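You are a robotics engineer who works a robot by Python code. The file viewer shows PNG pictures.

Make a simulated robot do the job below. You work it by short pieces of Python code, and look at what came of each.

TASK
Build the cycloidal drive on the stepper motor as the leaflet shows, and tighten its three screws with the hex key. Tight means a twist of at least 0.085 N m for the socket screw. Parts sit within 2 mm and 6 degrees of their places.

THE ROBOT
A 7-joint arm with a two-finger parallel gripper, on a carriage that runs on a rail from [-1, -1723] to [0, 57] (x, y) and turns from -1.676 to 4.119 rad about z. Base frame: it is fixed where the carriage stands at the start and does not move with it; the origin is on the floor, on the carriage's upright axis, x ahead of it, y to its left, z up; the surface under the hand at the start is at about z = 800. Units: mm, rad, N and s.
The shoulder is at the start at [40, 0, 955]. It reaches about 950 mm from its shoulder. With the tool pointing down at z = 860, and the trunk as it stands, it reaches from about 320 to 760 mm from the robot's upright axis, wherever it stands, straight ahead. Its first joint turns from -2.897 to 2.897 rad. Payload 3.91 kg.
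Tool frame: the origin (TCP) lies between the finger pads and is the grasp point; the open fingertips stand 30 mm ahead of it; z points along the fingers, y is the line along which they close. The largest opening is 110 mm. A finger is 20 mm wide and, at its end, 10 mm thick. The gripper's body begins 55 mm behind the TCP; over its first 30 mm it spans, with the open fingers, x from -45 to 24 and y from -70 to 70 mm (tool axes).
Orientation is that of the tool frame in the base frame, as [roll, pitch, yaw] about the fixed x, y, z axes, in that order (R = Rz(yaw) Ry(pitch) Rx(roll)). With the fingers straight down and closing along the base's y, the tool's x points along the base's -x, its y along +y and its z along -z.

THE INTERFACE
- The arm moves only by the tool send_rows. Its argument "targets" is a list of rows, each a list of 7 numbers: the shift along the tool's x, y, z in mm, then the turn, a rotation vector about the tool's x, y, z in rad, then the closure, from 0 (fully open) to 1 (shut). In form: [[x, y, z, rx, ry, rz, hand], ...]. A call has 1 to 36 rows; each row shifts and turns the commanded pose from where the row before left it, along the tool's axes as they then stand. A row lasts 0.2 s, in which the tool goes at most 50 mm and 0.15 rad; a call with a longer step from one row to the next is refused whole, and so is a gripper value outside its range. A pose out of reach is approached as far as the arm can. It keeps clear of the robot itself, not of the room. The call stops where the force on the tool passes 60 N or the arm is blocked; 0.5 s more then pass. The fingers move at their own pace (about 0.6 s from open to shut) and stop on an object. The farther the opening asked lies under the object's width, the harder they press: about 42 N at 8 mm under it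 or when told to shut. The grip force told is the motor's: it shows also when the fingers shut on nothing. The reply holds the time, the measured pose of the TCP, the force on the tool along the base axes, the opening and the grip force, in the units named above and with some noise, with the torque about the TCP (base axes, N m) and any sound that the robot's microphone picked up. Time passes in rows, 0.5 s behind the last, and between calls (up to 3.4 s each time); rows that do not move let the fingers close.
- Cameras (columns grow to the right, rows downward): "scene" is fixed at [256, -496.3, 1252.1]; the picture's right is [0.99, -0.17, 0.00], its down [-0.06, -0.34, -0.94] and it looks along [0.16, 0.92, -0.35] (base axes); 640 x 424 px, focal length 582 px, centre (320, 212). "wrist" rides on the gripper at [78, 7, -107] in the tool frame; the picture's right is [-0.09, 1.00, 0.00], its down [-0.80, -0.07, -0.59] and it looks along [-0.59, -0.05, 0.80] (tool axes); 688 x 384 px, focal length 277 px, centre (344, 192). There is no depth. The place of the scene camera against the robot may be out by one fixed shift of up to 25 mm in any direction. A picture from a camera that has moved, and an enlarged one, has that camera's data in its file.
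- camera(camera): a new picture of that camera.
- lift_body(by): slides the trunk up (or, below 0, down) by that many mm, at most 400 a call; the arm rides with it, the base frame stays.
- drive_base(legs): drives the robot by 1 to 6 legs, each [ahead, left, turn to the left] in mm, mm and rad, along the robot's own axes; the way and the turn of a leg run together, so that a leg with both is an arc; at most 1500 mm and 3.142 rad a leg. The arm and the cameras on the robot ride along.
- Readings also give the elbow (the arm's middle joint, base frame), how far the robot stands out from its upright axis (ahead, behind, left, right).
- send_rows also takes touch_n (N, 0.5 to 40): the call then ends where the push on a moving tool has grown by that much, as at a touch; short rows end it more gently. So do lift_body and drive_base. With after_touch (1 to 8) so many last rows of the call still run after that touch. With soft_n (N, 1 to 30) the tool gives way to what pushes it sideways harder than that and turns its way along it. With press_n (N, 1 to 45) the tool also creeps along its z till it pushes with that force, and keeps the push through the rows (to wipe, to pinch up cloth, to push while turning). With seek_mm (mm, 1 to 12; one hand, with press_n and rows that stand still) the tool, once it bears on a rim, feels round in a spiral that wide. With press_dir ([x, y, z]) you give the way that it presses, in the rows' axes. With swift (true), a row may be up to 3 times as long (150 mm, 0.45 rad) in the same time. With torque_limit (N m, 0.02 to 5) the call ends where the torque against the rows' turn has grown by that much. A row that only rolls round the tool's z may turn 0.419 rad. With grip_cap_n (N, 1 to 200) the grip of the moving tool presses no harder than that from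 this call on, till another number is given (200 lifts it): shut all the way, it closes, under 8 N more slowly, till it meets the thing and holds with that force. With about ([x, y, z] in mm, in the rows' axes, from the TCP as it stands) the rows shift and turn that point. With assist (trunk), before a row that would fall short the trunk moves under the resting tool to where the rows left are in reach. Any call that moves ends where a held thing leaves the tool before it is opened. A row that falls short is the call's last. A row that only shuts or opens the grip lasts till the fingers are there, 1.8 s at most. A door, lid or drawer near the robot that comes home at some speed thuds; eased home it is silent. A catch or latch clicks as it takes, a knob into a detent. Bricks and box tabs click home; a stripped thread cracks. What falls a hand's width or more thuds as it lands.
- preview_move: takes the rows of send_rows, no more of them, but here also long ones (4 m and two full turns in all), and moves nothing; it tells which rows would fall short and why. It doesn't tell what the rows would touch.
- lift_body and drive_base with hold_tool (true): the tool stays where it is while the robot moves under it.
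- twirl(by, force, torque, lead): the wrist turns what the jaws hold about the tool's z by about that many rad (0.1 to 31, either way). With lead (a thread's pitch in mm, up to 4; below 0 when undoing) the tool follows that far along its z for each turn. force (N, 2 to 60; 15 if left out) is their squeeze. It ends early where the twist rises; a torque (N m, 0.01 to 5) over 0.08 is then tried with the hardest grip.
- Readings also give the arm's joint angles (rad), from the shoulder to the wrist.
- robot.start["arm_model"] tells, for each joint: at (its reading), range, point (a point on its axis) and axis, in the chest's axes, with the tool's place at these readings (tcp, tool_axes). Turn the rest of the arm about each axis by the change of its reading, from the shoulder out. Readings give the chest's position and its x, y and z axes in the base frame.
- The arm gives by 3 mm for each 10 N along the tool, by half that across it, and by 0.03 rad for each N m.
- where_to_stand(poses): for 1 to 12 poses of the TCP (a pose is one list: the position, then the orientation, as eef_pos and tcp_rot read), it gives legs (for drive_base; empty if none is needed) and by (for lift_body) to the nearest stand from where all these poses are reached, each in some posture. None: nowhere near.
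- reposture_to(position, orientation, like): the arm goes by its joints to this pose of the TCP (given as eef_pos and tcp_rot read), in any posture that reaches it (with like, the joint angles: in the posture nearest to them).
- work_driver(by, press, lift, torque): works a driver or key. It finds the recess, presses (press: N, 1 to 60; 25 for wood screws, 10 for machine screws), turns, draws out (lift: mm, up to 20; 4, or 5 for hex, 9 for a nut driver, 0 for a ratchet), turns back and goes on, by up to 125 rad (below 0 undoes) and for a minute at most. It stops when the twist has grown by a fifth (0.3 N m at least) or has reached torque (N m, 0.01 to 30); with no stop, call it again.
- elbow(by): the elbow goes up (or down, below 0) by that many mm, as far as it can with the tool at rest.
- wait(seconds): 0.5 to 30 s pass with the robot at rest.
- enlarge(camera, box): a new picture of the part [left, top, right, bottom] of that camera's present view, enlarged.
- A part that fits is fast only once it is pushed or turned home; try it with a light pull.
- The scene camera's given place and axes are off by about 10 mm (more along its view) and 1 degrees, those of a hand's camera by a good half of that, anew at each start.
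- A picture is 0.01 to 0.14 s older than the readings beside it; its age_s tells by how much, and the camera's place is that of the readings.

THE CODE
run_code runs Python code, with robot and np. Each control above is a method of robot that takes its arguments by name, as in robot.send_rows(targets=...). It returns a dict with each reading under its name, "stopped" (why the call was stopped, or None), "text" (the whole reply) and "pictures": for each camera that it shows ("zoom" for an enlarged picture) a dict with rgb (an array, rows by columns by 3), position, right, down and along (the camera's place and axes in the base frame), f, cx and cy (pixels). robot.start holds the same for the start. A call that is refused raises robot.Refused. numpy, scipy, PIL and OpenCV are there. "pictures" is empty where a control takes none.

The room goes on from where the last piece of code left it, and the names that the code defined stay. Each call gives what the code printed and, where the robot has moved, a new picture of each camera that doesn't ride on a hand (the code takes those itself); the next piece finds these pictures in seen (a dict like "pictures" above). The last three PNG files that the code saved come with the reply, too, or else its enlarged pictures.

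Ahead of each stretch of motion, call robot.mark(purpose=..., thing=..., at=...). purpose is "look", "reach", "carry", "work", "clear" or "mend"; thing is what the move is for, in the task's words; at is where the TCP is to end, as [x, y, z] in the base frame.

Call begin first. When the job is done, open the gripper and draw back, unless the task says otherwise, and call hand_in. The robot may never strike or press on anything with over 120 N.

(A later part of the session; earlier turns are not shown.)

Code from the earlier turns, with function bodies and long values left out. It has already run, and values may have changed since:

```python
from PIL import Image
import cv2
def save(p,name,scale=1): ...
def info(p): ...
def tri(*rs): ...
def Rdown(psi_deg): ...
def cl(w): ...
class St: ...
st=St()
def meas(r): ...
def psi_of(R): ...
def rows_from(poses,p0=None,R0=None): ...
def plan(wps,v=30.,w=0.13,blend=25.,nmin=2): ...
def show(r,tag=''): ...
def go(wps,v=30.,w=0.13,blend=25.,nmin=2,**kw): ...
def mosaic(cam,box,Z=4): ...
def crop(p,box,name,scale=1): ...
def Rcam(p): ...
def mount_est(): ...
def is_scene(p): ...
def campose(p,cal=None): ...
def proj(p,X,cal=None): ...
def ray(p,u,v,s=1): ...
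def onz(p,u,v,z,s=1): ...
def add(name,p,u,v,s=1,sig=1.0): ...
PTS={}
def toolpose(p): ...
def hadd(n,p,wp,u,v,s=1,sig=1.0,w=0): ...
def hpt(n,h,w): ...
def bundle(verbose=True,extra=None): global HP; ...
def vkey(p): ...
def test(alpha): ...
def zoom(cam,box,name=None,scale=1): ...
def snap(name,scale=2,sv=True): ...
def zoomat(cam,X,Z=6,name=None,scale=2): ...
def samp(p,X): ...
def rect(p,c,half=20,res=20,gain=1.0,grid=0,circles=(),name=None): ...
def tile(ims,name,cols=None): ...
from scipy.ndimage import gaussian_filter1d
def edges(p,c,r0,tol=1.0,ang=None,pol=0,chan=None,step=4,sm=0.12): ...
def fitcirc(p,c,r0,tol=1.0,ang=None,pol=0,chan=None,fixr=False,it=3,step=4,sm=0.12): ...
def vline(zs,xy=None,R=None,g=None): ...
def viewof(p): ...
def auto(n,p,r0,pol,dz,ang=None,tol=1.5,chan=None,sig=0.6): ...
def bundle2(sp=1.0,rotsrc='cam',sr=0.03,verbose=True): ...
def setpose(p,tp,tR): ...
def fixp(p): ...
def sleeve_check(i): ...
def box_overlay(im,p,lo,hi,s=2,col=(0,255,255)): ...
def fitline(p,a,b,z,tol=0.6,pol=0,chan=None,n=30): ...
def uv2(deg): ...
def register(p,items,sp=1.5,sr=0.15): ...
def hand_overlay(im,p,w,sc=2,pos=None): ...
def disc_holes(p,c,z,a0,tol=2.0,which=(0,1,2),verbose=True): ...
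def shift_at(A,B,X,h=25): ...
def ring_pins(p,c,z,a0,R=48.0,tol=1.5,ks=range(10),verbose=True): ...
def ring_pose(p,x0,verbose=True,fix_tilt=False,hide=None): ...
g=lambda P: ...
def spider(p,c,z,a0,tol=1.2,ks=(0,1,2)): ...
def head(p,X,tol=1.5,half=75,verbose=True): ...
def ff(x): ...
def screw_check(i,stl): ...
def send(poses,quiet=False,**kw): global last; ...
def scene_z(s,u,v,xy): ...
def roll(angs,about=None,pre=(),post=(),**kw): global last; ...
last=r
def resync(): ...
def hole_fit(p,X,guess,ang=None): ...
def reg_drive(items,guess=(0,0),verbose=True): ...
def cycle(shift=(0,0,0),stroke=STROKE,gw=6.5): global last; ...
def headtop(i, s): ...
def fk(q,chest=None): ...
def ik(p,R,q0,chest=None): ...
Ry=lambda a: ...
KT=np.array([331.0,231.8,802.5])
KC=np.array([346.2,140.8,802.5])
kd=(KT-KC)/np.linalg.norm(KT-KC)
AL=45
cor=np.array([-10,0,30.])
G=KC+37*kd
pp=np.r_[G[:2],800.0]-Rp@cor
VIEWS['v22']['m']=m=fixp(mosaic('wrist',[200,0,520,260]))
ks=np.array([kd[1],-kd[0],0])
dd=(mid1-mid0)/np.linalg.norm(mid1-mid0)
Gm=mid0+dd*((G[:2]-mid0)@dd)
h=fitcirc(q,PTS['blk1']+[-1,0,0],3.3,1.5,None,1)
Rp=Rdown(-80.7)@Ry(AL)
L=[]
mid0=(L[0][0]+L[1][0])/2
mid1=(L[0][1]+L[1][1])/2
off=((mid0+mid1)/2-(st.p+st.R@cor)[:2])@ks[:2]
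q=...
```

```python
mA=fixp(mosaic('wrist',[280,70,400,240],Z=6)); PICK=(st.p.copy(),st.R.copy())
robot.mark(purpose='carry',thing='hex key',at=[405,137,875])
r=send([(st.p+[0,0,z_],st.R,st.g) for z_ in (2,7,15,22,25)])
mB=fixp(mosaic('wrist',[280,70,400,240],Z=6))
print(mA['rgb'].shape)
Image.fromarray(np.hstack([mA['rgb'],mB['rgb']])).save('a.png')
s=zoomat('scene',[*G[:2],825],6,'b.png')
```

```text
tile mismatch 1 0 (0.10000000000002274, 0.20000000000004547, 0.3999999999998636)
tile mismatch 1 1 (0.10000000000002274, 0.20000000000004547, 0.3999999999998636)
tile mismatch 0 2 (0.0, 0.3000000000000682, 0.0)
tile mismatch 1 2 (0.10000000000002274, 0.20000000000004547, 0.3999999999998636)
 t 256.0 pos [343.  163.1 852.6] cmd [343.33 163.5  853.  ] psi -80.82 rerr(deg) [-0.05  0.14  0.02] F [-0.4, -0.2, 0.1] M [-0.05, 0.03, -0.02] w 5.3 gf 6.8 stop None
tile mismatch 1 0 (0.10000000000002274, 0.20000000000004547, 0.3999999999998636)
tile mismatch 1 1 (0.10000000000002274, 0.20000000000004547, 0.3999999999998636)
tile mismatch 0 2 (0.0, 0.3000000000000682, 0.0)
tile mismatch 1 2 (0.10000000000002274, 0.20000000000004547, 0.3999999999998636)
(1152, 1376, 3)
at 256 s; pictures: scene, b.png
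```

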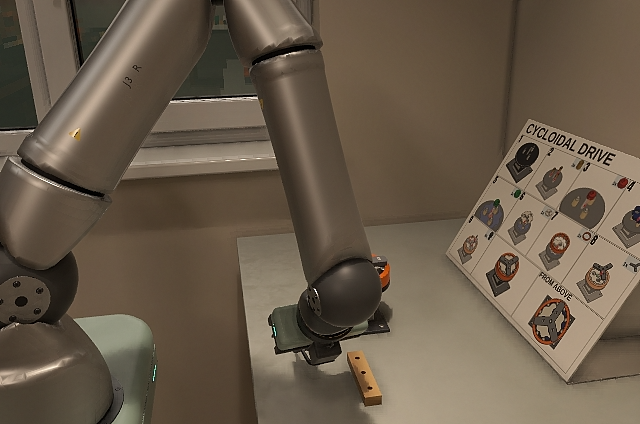

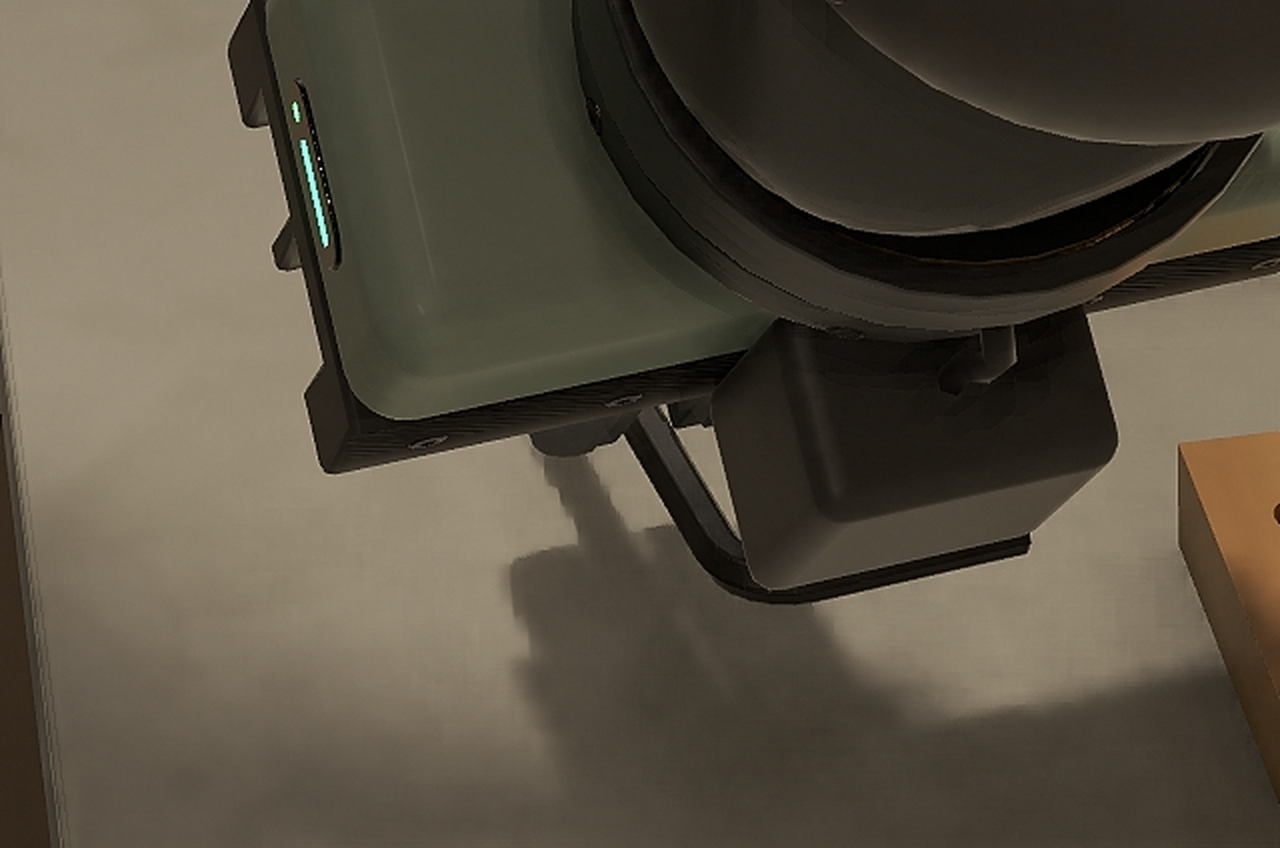

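```python
A_=mA['rgb'][:,200:650]; B_=mB['rgb'][:,200:650]
Image.fromarray((255*(np.hstack([A_,B_])/255.)**0.6).astype(np.uint8)).save('a.png')
# key tip in tool frame
tipT=PICK[1].T@(np.r_[KT[:2]+[0.9,0],802.5]-PICK[0]); print(tipT)
HB=np.array(PTS['blk2']); print(HB)
for psi in (-45,-55):
    Ri=Rdown(psi)@Ry(AL-90); pi_=HB+[0,0,10]-Ri@tipT; print(pi_)
    Rm_=Rdown((psi-80.7)/2)@Ry(0)
    wps=[(np.array([372,160,905.]),Rdown(-80.7+0.4*(psi+80.7))@Ry(10),st.g),(pi_+[-3,3,16],Rdown(psi-3)@Ry(AL-83),st.g),(pi_,Ri,st.g)]
    ps=plan(wps,v=18,w=0.10,blend=12)
    for a in ps: print(np.round(a[0]),np.round(a[0]+a[1]@tipT),np.round(a[0]+a[1]@[78,7,-107]))
    print(robot.preview_move(targets=rows_from(ps))['text'])
```

```text
[30.94 -0.24 67.  ]
[414.8  126.42 813.33]
[396.94 144.63 892.59]
[345. 163. 856.] [333. 231. 828.] [354. 149. 988.]
[349. 163. 863.] [335. 227. 830.] [355. 159. 995.]
[353. 162. 871.] [338. 223. 831.] [ 356.  170. 1003.]
[357. 162. 878.] [341. 218. 834.] [ 356.  181. 1009.]
[361. 161. 886.] [345. 213. 836.] [ 356.  192. 1015.]
[366. 161. 894.] [349. 208. 839.] [ 356.  202. 1019.]
[370. 160. 901.] [353. 202. 842.] [ 355.  212. 1022.]
[373. 159. 905.] [357. 195. 843.] [ 352.  220. 1021.]
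[376. 158. 906.] [361. 188. 840.] [ 347.  226. 1016.]
[378. 157. 906.] [366. 182. 837.] [ 342.  232. 1009.]
[380. 155. 906.] [371. 174. 836.] [ 337.  237. 1001.]
[383. 154. 907.] [377. 167. 834.] [332. 241. 993.]
[385. 153. 907.] [382. 160. 834.] [327. 244. 984.]
[387. 151. 908.] [388. 153. 834.] [323. 246. 974.]
[390. 150. 908.] [394. 146. 834.] [319. 247. 964.]
[392. 149. 908.] [400. 140. 836.] [316. 248. 953.]
[395. 147. 904.] [407. 133. 833.] [313. 246. 938.]
[396. 145. 896.] [413. 128. 826.] [310. 243. 920.]
[397. 145. 893.] [415. 126. 823.] [309. 242. 913.]
every row is in reach
[400.37 147.45 892.59]
[345. 163. 856.] [333. 230. 828.] [354. 149. 988.]
[349. 163. 864.] [336. 227. 830.] [356. 160. 996.]
[354. 162. 872.] [340. 223. 832.] [ 357.  172. 1004.]
[358. 162. 880.] [344. 218. 834.] [ 358.  183. 1011.]
[363. 161. 888.] [348. 212. 837.] [ 358.  195. 1016.]
[367. 161. 896.] [353. 206. 840.] [ 359.  206. 1021.]
[371. 160. 903.] [357. 200. 843.] [ 359.  216. 1023.]
[375. 159. 905.] [362. 193. 841.] [ 356.  225. 1019.]
[378. 158. 906.] [367. 186. 838.] [ 353.  233. 1012.]
[381. 157. 906.] [372. 179. 836.] [ 349.  240. 1004.]
[383. 156. 907.] [378. 171. 835.] [346. 246. 996.]
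[386. 155. 907.] [383. 164. 834.] [343. 252. 986.]
[389. 153. 907.] [389. 156. 834.] [341. 256. 976.]
[392. 152. 908.] [395. 149. 834.] [339. 259. 965.]
[395. 151. 908.] [401. 142. 835.] [337. 261. 954.]
[398. 150. 905.] [408. 134. 833.] [335. 262. 938.]
[400. 148. 896.] [413. 129. 826.] [332. 260. 920.]
[400. 147. 893.] [415. 126. 823.] [331. 259. 913.]
every row is in reach
at 256 s; pictures: scene, a.png
```

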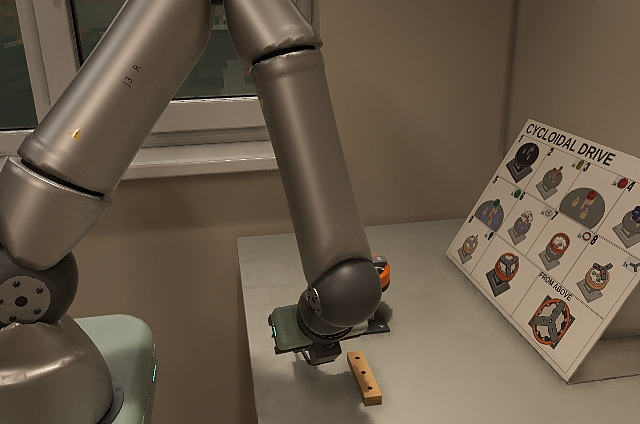

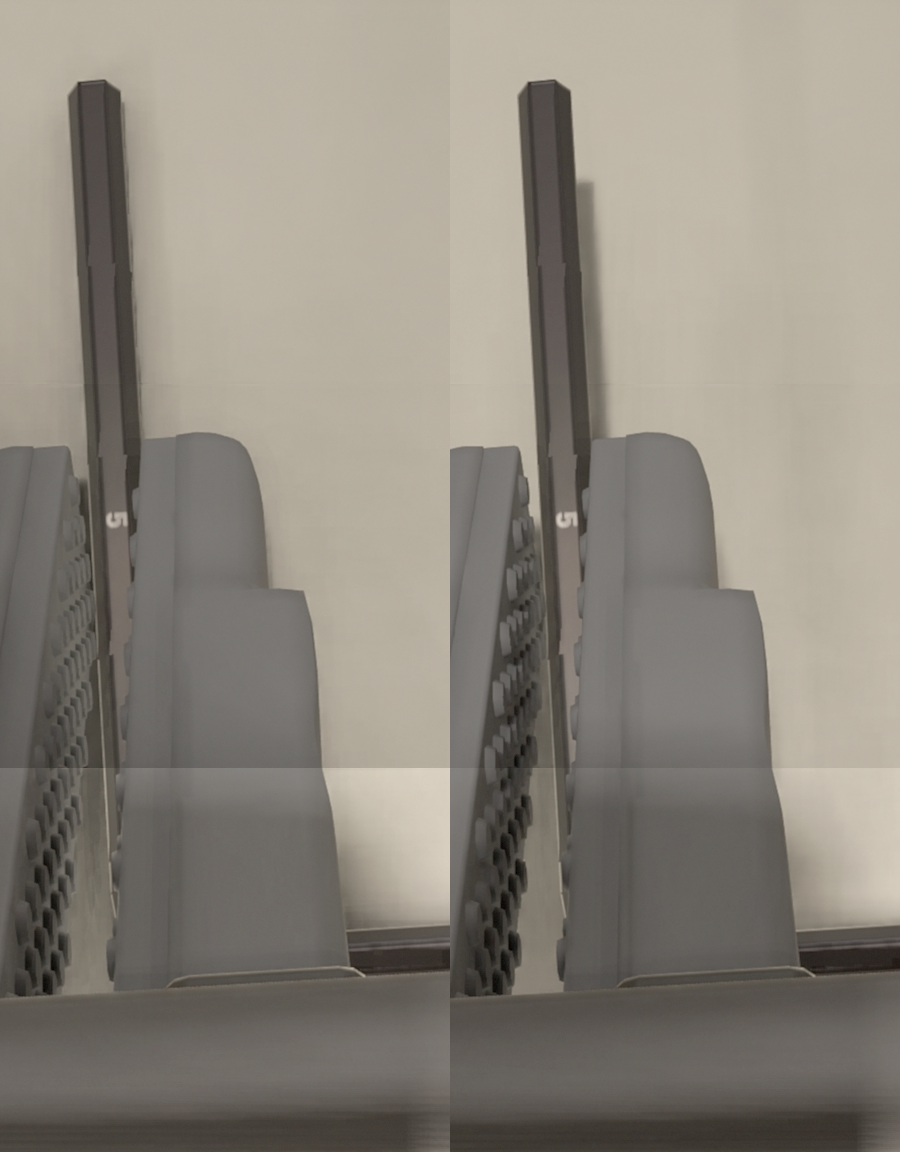

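```python
psi=-50
Ri=Rdown(psi)@Ry(AL-90); pi_=HB+[0,0,10]-Ri@tipT; print(pi_)
wps=[(np.array([372,160,905.]),Rdown(-80.7+0.4*(psi+80.7))@Ry(10),st.g),(pi_+[-3,3,16],Rdown(psi-3)@Ry(AL-83),st.g),(pi_,Ri,st.g)]
r=go(wps,v=18,w=0.10,blend=12); print(r['joint angles'])
p=snap('v23')
s=zoomat('scene',HB+[0,0,45],5,'b.png')
q=zoomat('wrist',HB+[0,0,8],6,'a.png')
```

```text
[398.6  146.11 892.59]
 t 260.2 pos [399.3 145.4 891.7] cmd [398.6  146.11 892.59] psi -49.88 rerr(deg) [-0.11 -0.01  0.05] F [-0.4, -0.7, -0.9] M [0.0, -0.01, -0.01] w 5.3 gf 6.8 stop None
[-1.679, 0.857, -1.229, 2.421, 0.03, 0.286, 1.478]
at 260 s; pictures: scene, w.png, b.png, a.png
```

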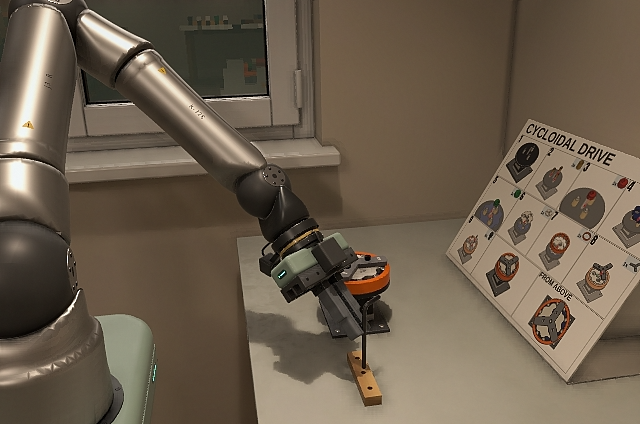

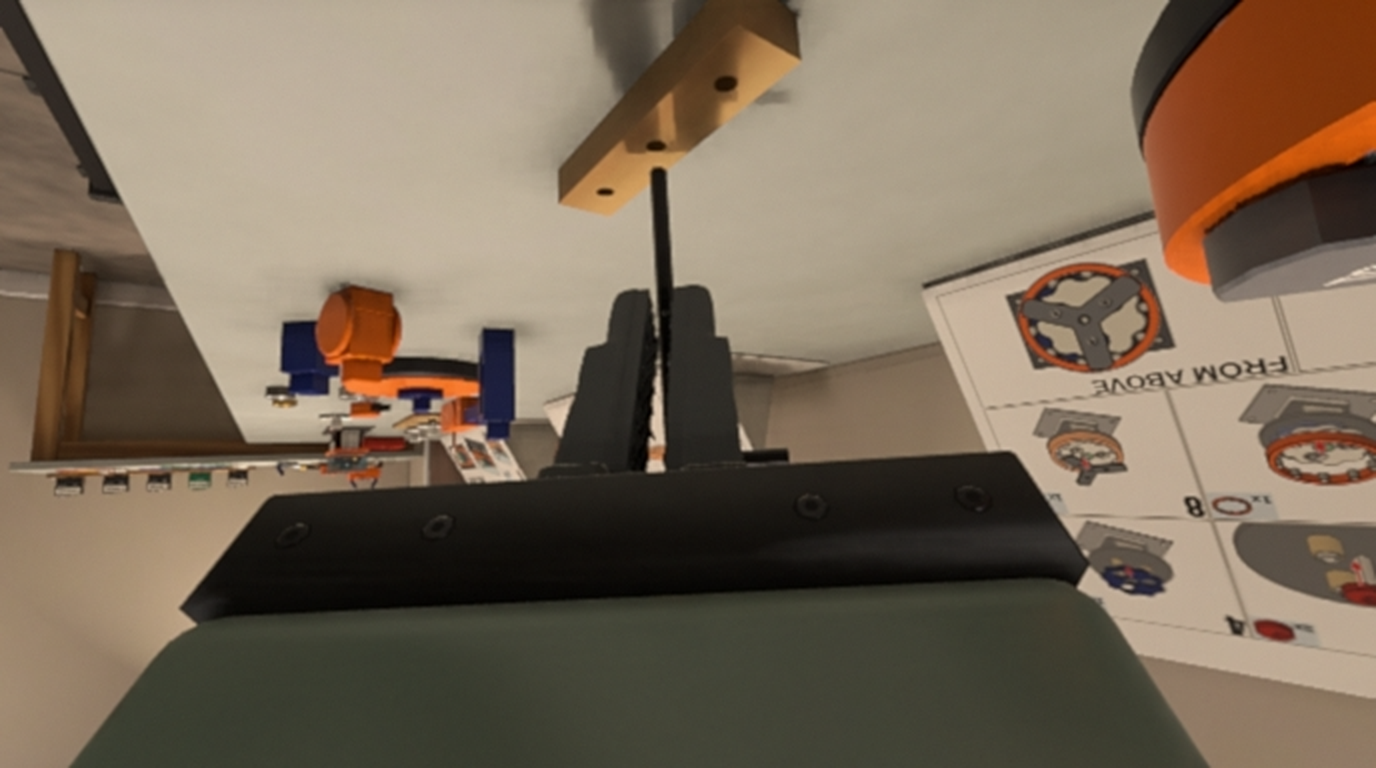

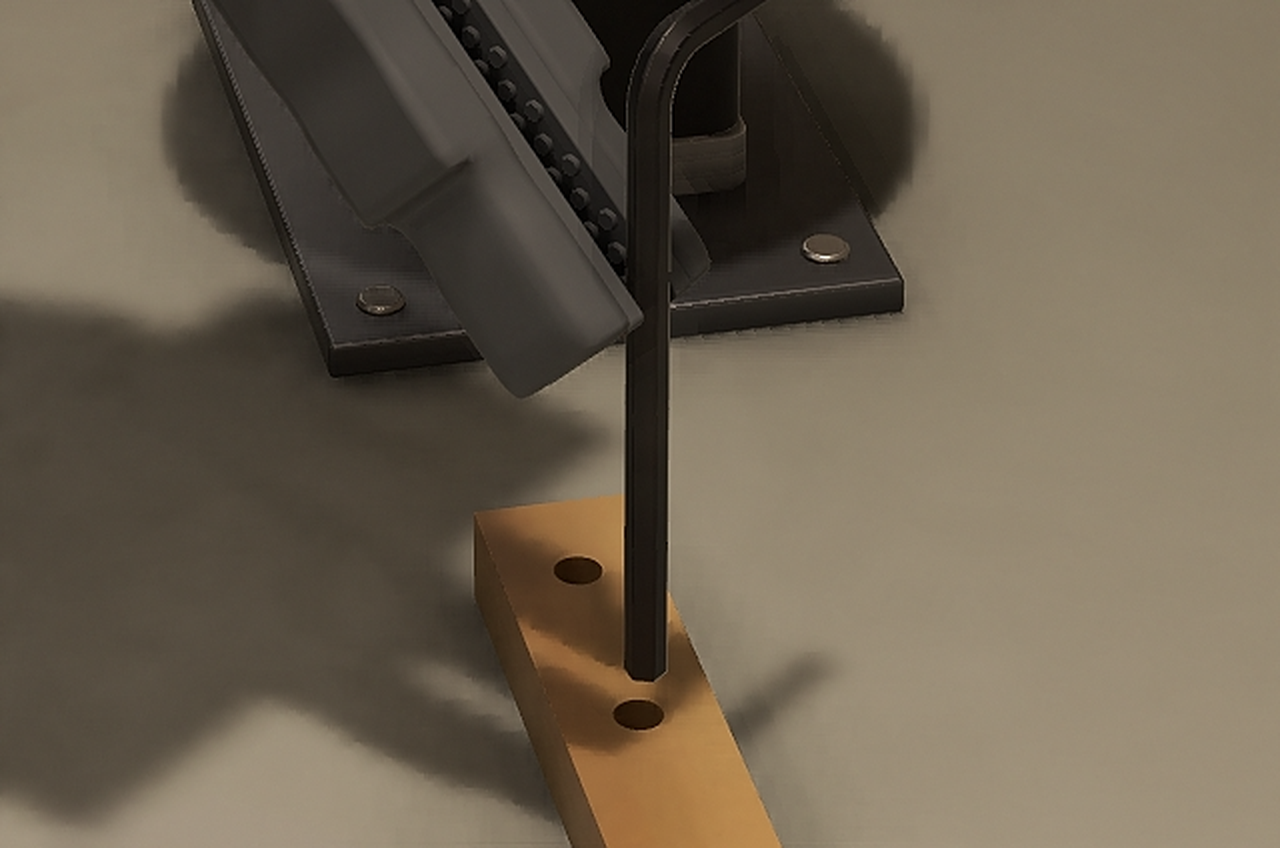

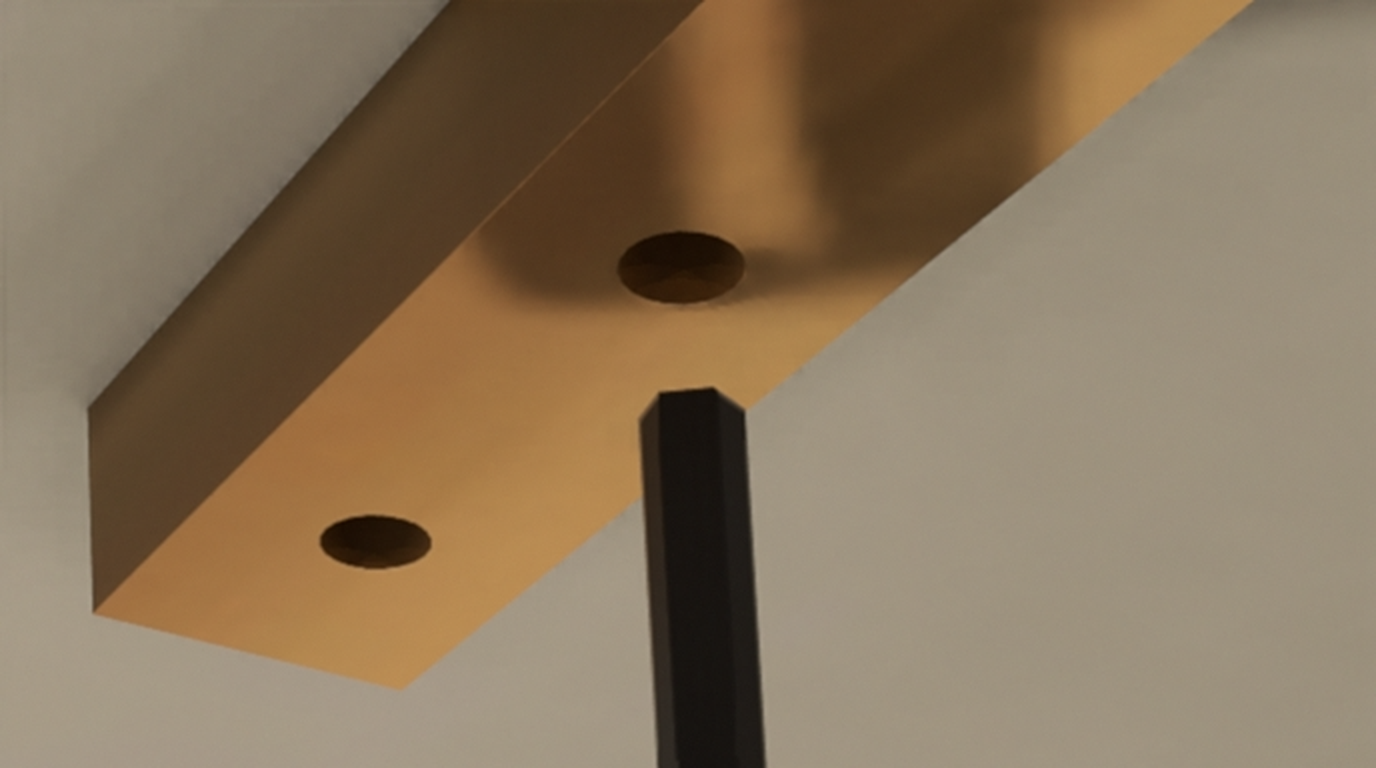

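```python
def lat(p,X,zs,half=6,w=(4.6,6.2)):
    """lateral centre and width of a dark upright bar near X, at heights zs"""
    o,_=campose(p); d=(np.array(X[:2])-o[:2]); d/=np.linalg.norm(d); n=np.array([d[1],-d[0]])
    t=np.arange(-half,half,0.02); out=[]
    for z_ in zs:
        zz_=z_+np.linspace(-.4,.4,5)
        P=np.zeros((5,len(t),3)); P[...,:2]=np.array(X[:2])+t[None,:,None]*n; P[...,2]=zz_[:,None]
        uv=proj(p,P); im=cv2.remap(p['rgb'].astype(np.float32),(uv[...,0]-.5).astype(np.float32),(uv[...,1]-.5).astype(np.float32),cv2.INTER_CUBIC).mean((0,2))
        g=gaussian_filter1d(im,4,order=1); best=None
        for k in range(int(w[0]/.02),int(w[1]/.02)):
            sc=-g[:-k]+g[k:]; j=sc.argmax()
            if best is None or sc[j]>best[0]: best=(sc[j],t[j],t[j+k])
        out.append(((best[1]+best[2])/2,best[2]-best[1]))
    return n,np.array(out)
def side(p,X,z0,z1,half=10,res=20,gain=1.5):
    o,_=campose(p); d=(np.array(X[:2])-o[:2]); d/=np.linalg.norm(d); n=np.array([d[1],-d[0]])
    t=(np.arange(int(2*half*res))+.5)/res-half; zz_=z1-(np.arange(int((z1-z0)*res))+.5)/res
    P=np.zeros((len(zz_),len(t),3)); P[...,:2]=np.array(X[:2])+t[None,:,None]*n; P[...,2]=zz_[:,None]
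    im=np.ascontiguousarray((255*(samp(p,P)/255.)**(1/gain)).astype(np.uint8))
    for k in range(-half,half+1): cv2.line(im,(int((k+half)*res),0),(int((k+half)*res),12 if k else 40),(255,255,0),1)
    for k in range(int(z0),int(z1)+1): cv2.line(im,(0,int((z1-k)*res)),(8 if k%5 else 20,int((z1-k)*res)),(255,255,0),1)
    return im
def key_vs_hole(H,zs):
    s=zoomat('scene',H+[0,0,25],6); q=zoomat('wrist',H+[0,0,10],6); N=[];B=[];SL=[]
    for p_ in (s,q):
        h=fitcirc(p_,H,3.4,2.0,None,1); h=fitcirc(p_,h[0],h[1],0.4,None,1)
        n,o=lat(p_,H,zs); c=np.polyfit(np.array(zs)-H[2],o[:,0],1)
        print('hole',h[0]-H,h[1:],'n',n,'bar',o.T,'slope deg',np.degrees(c[0]))
        N.append(n); B.append(o[:3,0].mean()-(h[0]-H)[:2]@n); SL.append(c[0])
    d=np.linalg.solve(np.array(N),np.array(B)); sl=np.linalg.solve(np.array(N),np.array(SL)); print('key - hole',d,'lean deg',np.degrees(sl))
    tile([side(s,H,H[2]-5,H[2]+30),side(q,H,H[2]-5,H[2]+30)],'a.png'); return d,sl,s,q
d,sl,s,q=key_vs_hole(HB,[825,826,827,830,833,836,839,842])
```

```text
hole [-0.06  0.01  0.  ] (3.38, 0.022, 90) n [ 0.97 -0.25] bar [[0.81 0.83 0.84 0.83 0.81 0.83 0.83 0.87]
 [5.42 5.46 5.48 5.54 5.58 5.58 5.62 5.66]] slope deg 0.09583462226248789
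hole [ 1.31 -1.9   0.  ] (3.4, 0.01, 90) n [-0.82 -0.57] bar [[-0.12 -0.1  -0.12 -0.12 -0.12 -0.14 -0.13 -0.13]
 [ 5.56  5.56  5.56  5.56  5.56  5.56  5.54  5.58]] slope deg -0.07482275321028477
key - hole [ 0.71 -0.8 ] lean deg [ 0.1  -0.01]
at 260 s; pictures: a.png
```

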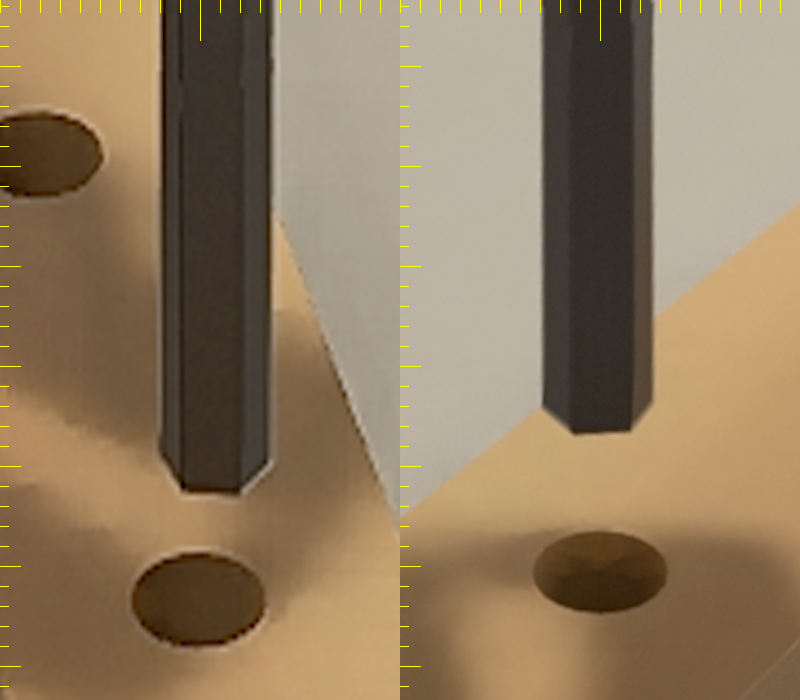

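```python
r=send(vline([st.p[2]-3,st.p[2]-5.2,st.p[2]-6.0],xy=st.p[:2]-d))
d,sl,s,q=key_vs_hole(HB,[820,821,822,826,830,833,836,839,842])
```

```text
t 260.9 pos [398.1 146.9 885.6] cmd [397.88 146.91 886.59] psi -49.88 rerr(deg) [-0.05 -0.08  0.14] F [0.2, 0.2, -0.7] M [-0.02, 0.0, 0.01] w 5.3 gf 6.8 stop None
hole [-0.04  0.04  0.  ] (3.39, 0.02, 76) n [ 0.97 -0.25] bar [[-0.45 -0.39 -0.36 -0.34 -0.28 -0.3  -0.35 -0.29 -0.29]
 [ 5.5   5.38  5.32  5.36  5.52  5.56  5.62  5.58  5.58]] slope deg 0.30446627079052524
hole [ 1.29 -1.89  0.  ] (3.39, 0.011, 83) n [-0.82 -0.57] bar [[-0.04 -0.03 -0.04 -0.04 -0.04 -0.06 -0.03 -0.07 -0.06]
 [ 5.6   5.58  5.6   5.6   5.6   5.6   5.62  5.58  5.6 ]] slope deg -0.0653541227179347
key - hole [-0.24  0.45] lean deg [ 0.25 -0.25]
at 261 s; pictures: scene, a.png
```

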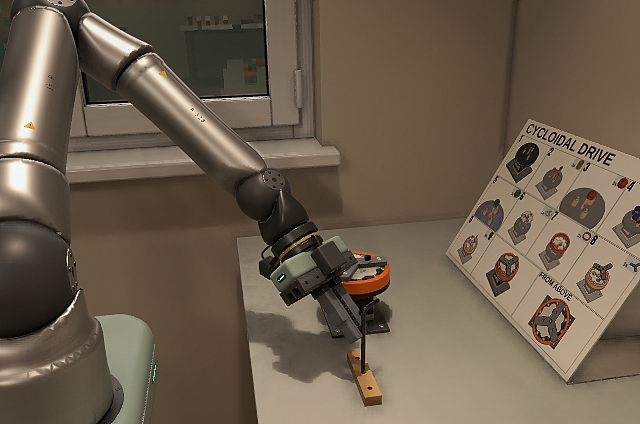

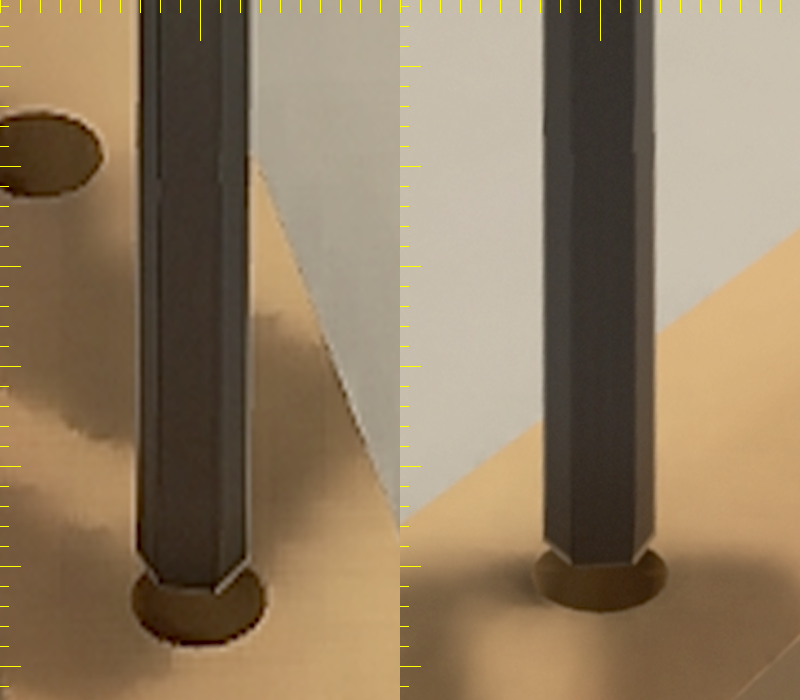

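```python
z0=st.p[2]
r=send(vline([z0-a for a in (0.6,1.3,2.0,2.8,4,6,8.5,11,13,14,14.6)],xy=st.p[:2]-0.75*d),touch_n=2)
print(z0-st.p[2])
d,sl,s,q=key_vs_hole(HB,[820,821,822,826,830,833])
s=zoomat('scene',HB+[0,0,35],5,'b.png')
```

```text
t 263.3 pos [397.9 147.  870.8] cmd [398.07 146.57 871.99] psi -49.94 rerr(deg) [ 0.02  0.1  -0.  ] F [0.4, -0.1, 0.4] M [0.0, 0.03, -0.01] w 5.3 gf 6.8 stop None
14.600000000000023
hole [-0.02  0.06  0.  ] (3.4, 0.029, 75) n [ 0.97 -0.25] bar [[ 0.02 -0.02 -0.02  0.09  0.06  0.05]
 [ 5.48  5.52  5.48  5.38  5.64  5.66]] slope deg 0.3166345709933427
hole [-0.37 -0.48  0.  ] (3.51, 0.112, 42) n [-0.82 -0.57] bar [[0.07 0.08 0.09 0.06 0.04 0.03]
 [5.58 5.6  5.62 5.6  5.6  5.58]] slope deg -0.23165040042370108
key - hole [0.18 0.6 ] lean deg [ 0.32 -0.05]
at 263 s; pictures: scene, a.png, b.png
```

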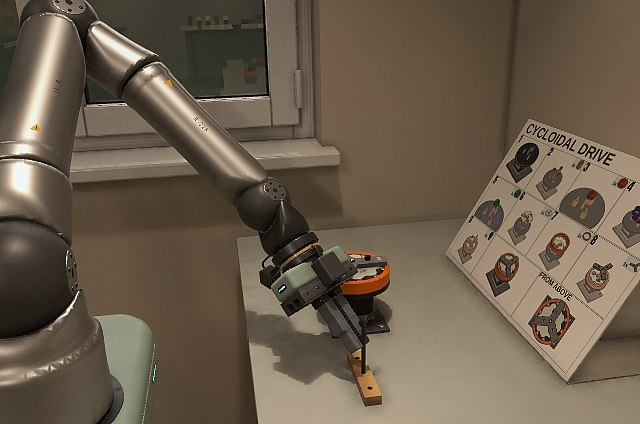

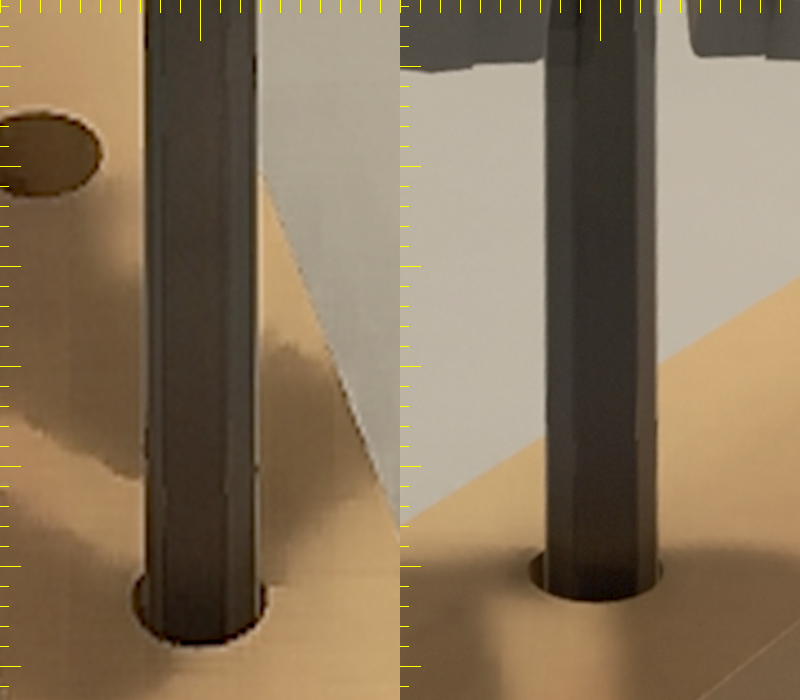

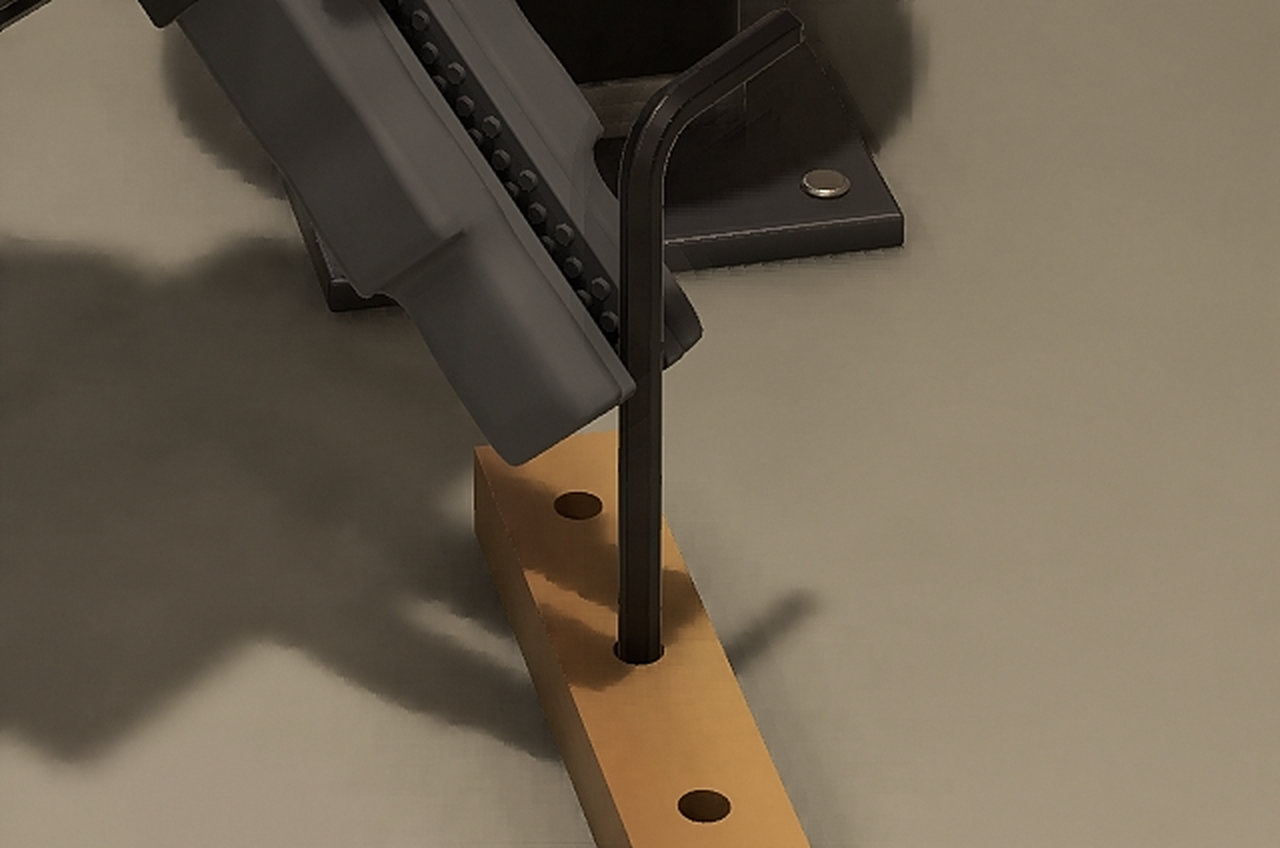

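```python
STAND=(st.p.copy(),st.R.copy()); STANDq=last['joint angles']; STANDm=meas(last)
qS=zoomat('wrist',HB+[0,0,10],6); qS3=zoomat('wrist',HB+[0,0,30],3); sS=zoomat('scene',HB+[0,0,40],4)
robot.mark(purpose='clear',thing='hex key',at=[float(v) for v in st.p])
r=send([(st.p,st.R,cl(9)),(st.p,st.R,cl(14)),(st.p,st.R,cl(24))])
d,sl,s,q=key_vs_hole(HB,[818,820,822,826,830,833])
s=zoomat('scene',HB+[0,0,45],4,'b.png'); p=snap('v24')
```

```text
t 264.3 pos [397.9 147.1 870.8] cmd [398.07 146.57 871.99] psi -49.94 rerr(deg) [ 0.02  0.1  -0.  ] F [0.2, -0.2, 0.1] M [-0.02, -0.03, 0.0] w 23.9 gf 0.0 stop None
hole [-0.04  0.05  0.  ] (3.4, 0.028, 78) n [ 0.97 -0.25] bar [[0.6  0.68 0.77 0.96 1.63 1.45]
 [5.52 5.56 5.62 5.4  6.18 5.5 ]] slope deg 3.916777058517183
hole [ 1.92 -2.35  0.  ] (3.4, 0.015, 78) n [-0.82 -0.57] bar [[-1.34 -1.55 -1.77 -2.19 -2.61 -2.93]
 [ 5.64  5.66  5.66  5.66  5.66  5.66]] slope deg -6.06826949269209
key - hole [0.99 0.9 ] lean deg [4.95 3.52]
at 264 s; pictures: scene, a.png, b.png, w.png
```

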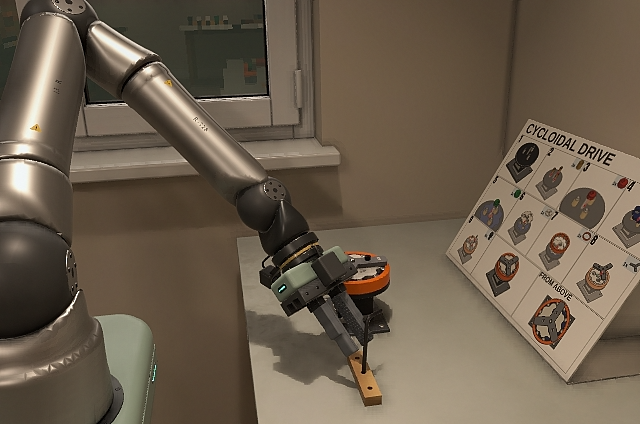

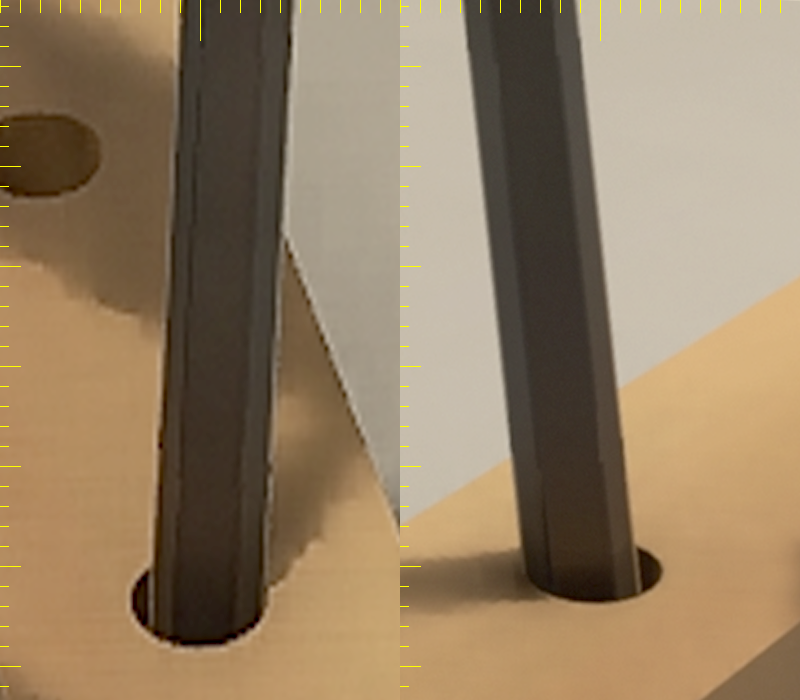

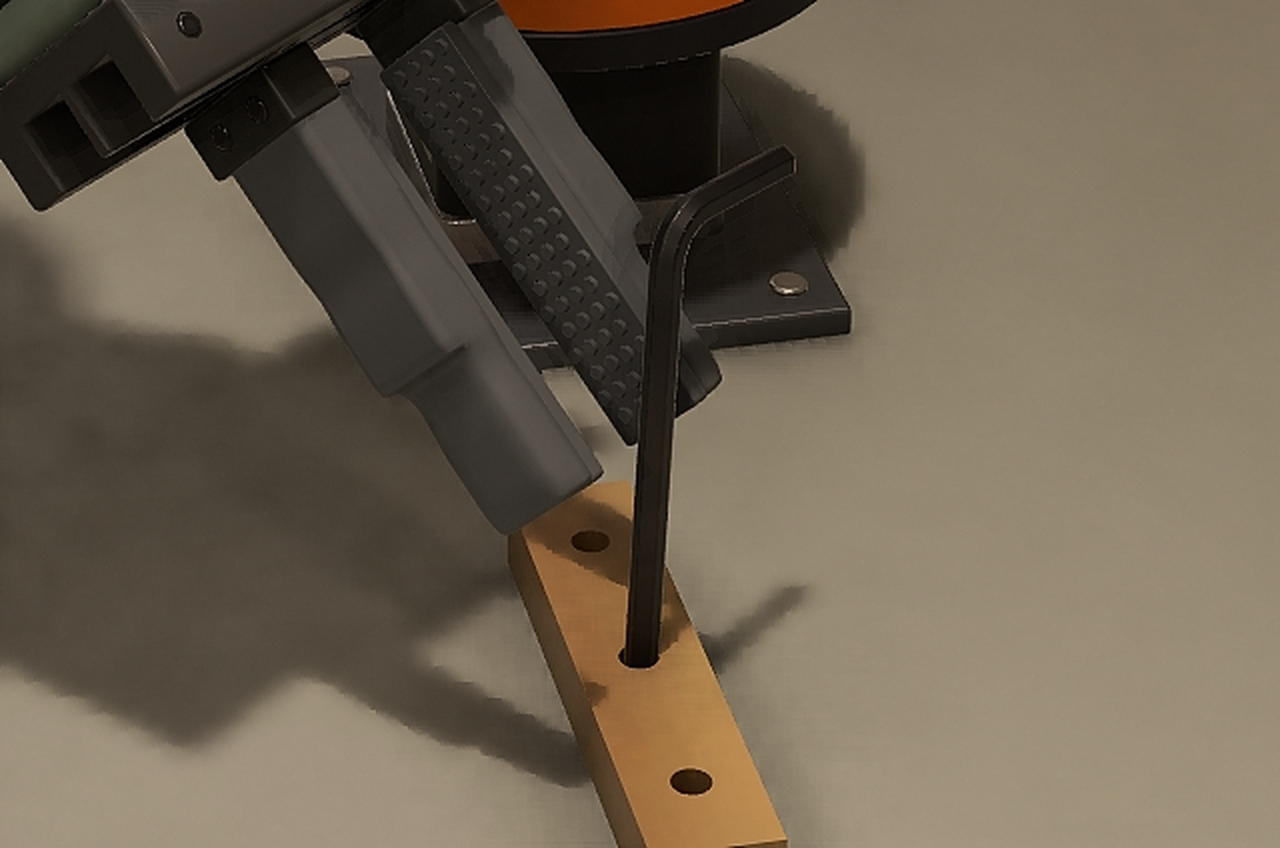

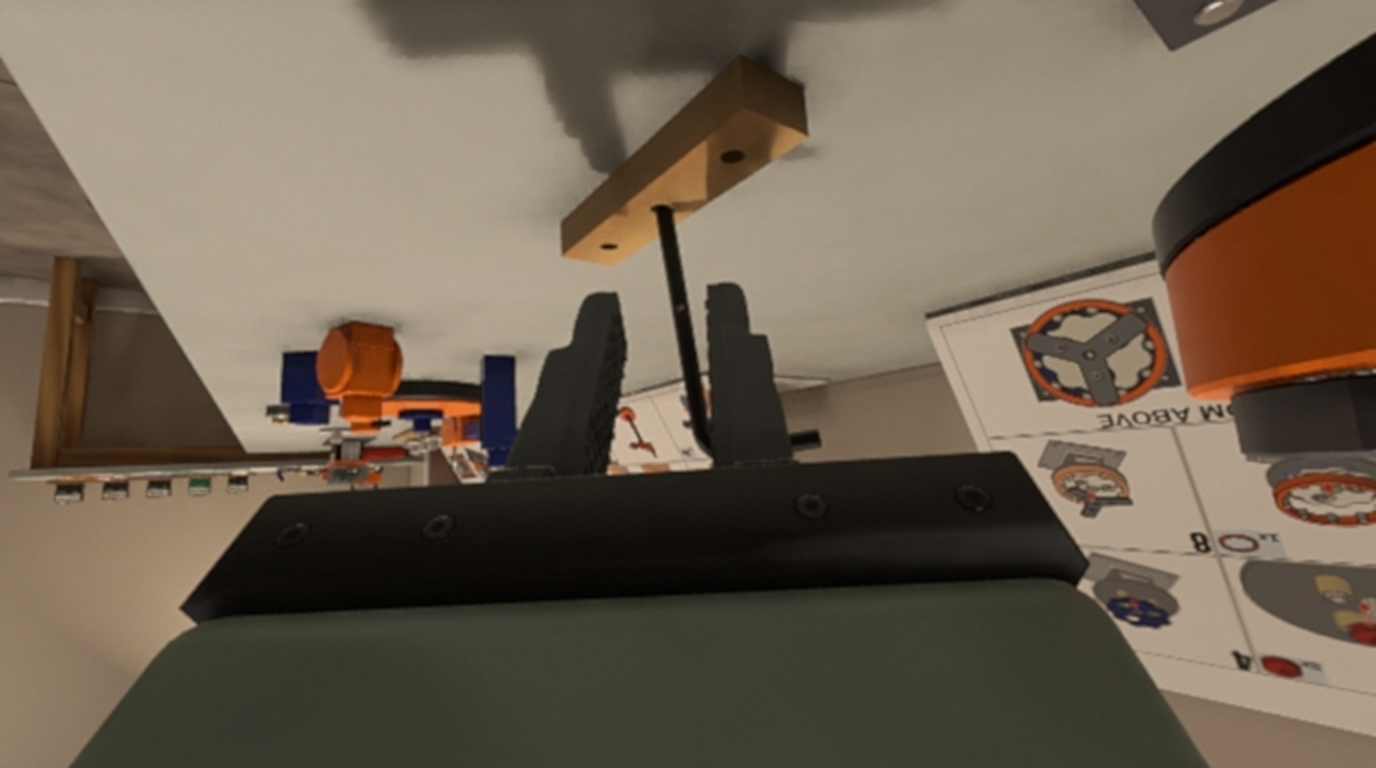

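```python
kz=-np.r_[sl,1]; kz/=np.linalg.norm(kz)
Kbase=HB+[0.35,0.3,0]; Ktip=Kbase+kz*13.3; Kcor=Ktip-92.3*kz; print(Ktip,Kcor)
def Rkey(kz,head_deg):
    xx=-np.array([np.cos(np.radians(head_deg)),np.sin(np.radians(head_deg)),0]); xx-=kz*(xx@kz); xx/=np.linalg.norm(xx)
    return np.c_[xx,np.cross(kz,xx),kz]
Rt=Rkey(kz,40); Pf=Kcor+20*kz; Ph=Pf-62*kz; print(Pf,Ph)
zt_=st.R[:,2]
wps=[(st.p-24*zt_+[-2,2,0],Rdown(-48)@Ry(-43),cl(24)),(np.array([396,146,938.]),Rdown(-8)@Ry(-20),cl(24)),(Ph+[-3,1,9],Rkey(kz,33)@Ry(-4),cl(24)),(Ph,Rt,cl(24))]
ps=plan(wps,v=16,w=0.125,blend=8)
for a in ps:
    F=np.array([a[0]+a[1]@[x_,y_,30] for x_ in (-10,10) for y_ in (-22,-12,12,22)])
    Kp=np.array([Ktip-t*kz for t in np.linspace(0,92,47)]+[Kcor-t*Rt[:,0] for t in np.linspace(0,33,12)])
    print(np.round(a[0]),round(psi_of(a[1])),round(np.linalg.norm(F[:,None]-Kp[None],axis=2).min(),1))
print(robot.preview_move(targets=rows_from(ps))['text'])
```

```text
[414.01 125.91 800.11] [421.93 131.54 891.89]
[420.22 130.32 872.01] [425.54 134.11 933.66]
[395. 150. 876.] -50 7.4
[388. 158. 885.] -48 15.3
[386. 160. 893.] -44 20.1
[388. 158. 901.] -37 20.4
[389. 156. 908.] -31 17.9
[391. 153. 915.] -25 15.6
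[393. 151. 922.] -20 15.5
[394. 149. 930.] -14 18.0
[396. 146. 936.] -9 21.6
[399. 145. 939.] -3 21.7
[403. 143. 939.] 4 21.1
[407. 141. 940.] 10 21.1
[411. 140. 941.] 16 21.6
[415. 138. 941.] 22 22.2
[419. 137. 942.] 28 23.1
[423. 135. 941.] 33 22.6
[425. 134. 936.] 38 18.5
[426. 134. 934.] 40 17.0
every row is in reach
at 264 s; pictures: scene
```

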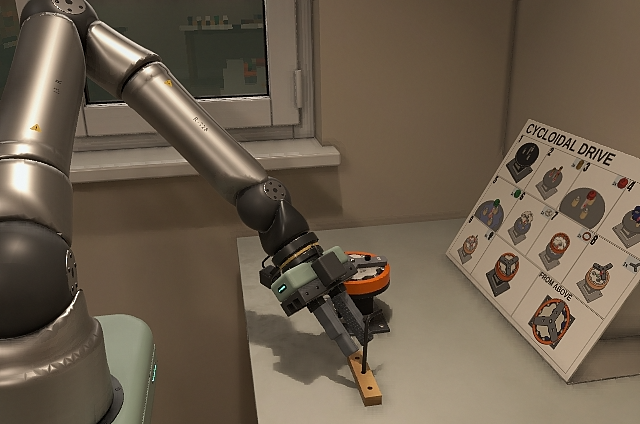

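```python
def key_pts(Kcor,kz,sx,L=92.3,S=33.,rb=9.):
    P=[Kcor+t*kz for t in np.arange(rb,L+.1,(L-rb)/16)]+[Kcor+t*sx for t in np.arange(rb,S+.1,4)]
    P+=[Kcor+rb*(kz+sx)-rb*(np.cos(a)*kz+np.sin(a)*sx) for a in np.linspace(0,np.pi/2,5)]
    return np.array(P)
def key_overlay(p,P,sc=2,gain=1.6):
    im=np.ascontiguousarray((255*(cv2.resize(p['rgb'],None,fx=sc,fy=sc,interpolation=cv2.INTER_CUBIC)/255.)**(1/gain)).astype(np.uint8))
    for u in proj(p,P)*sc: cv2.circle(im,(int(round(u[0]-.5)),int(round(u[1]-.5))),2,(0,255,255),-1)
    return im
s=zoomat('scene',HB+[5,0,50],6)
Image.fromarray(key_overlay(s,key_pts(Kcor,kz,-Rt[:,0]))).save('b.png')
```

```text
at 264 s; pictures: b.png
```

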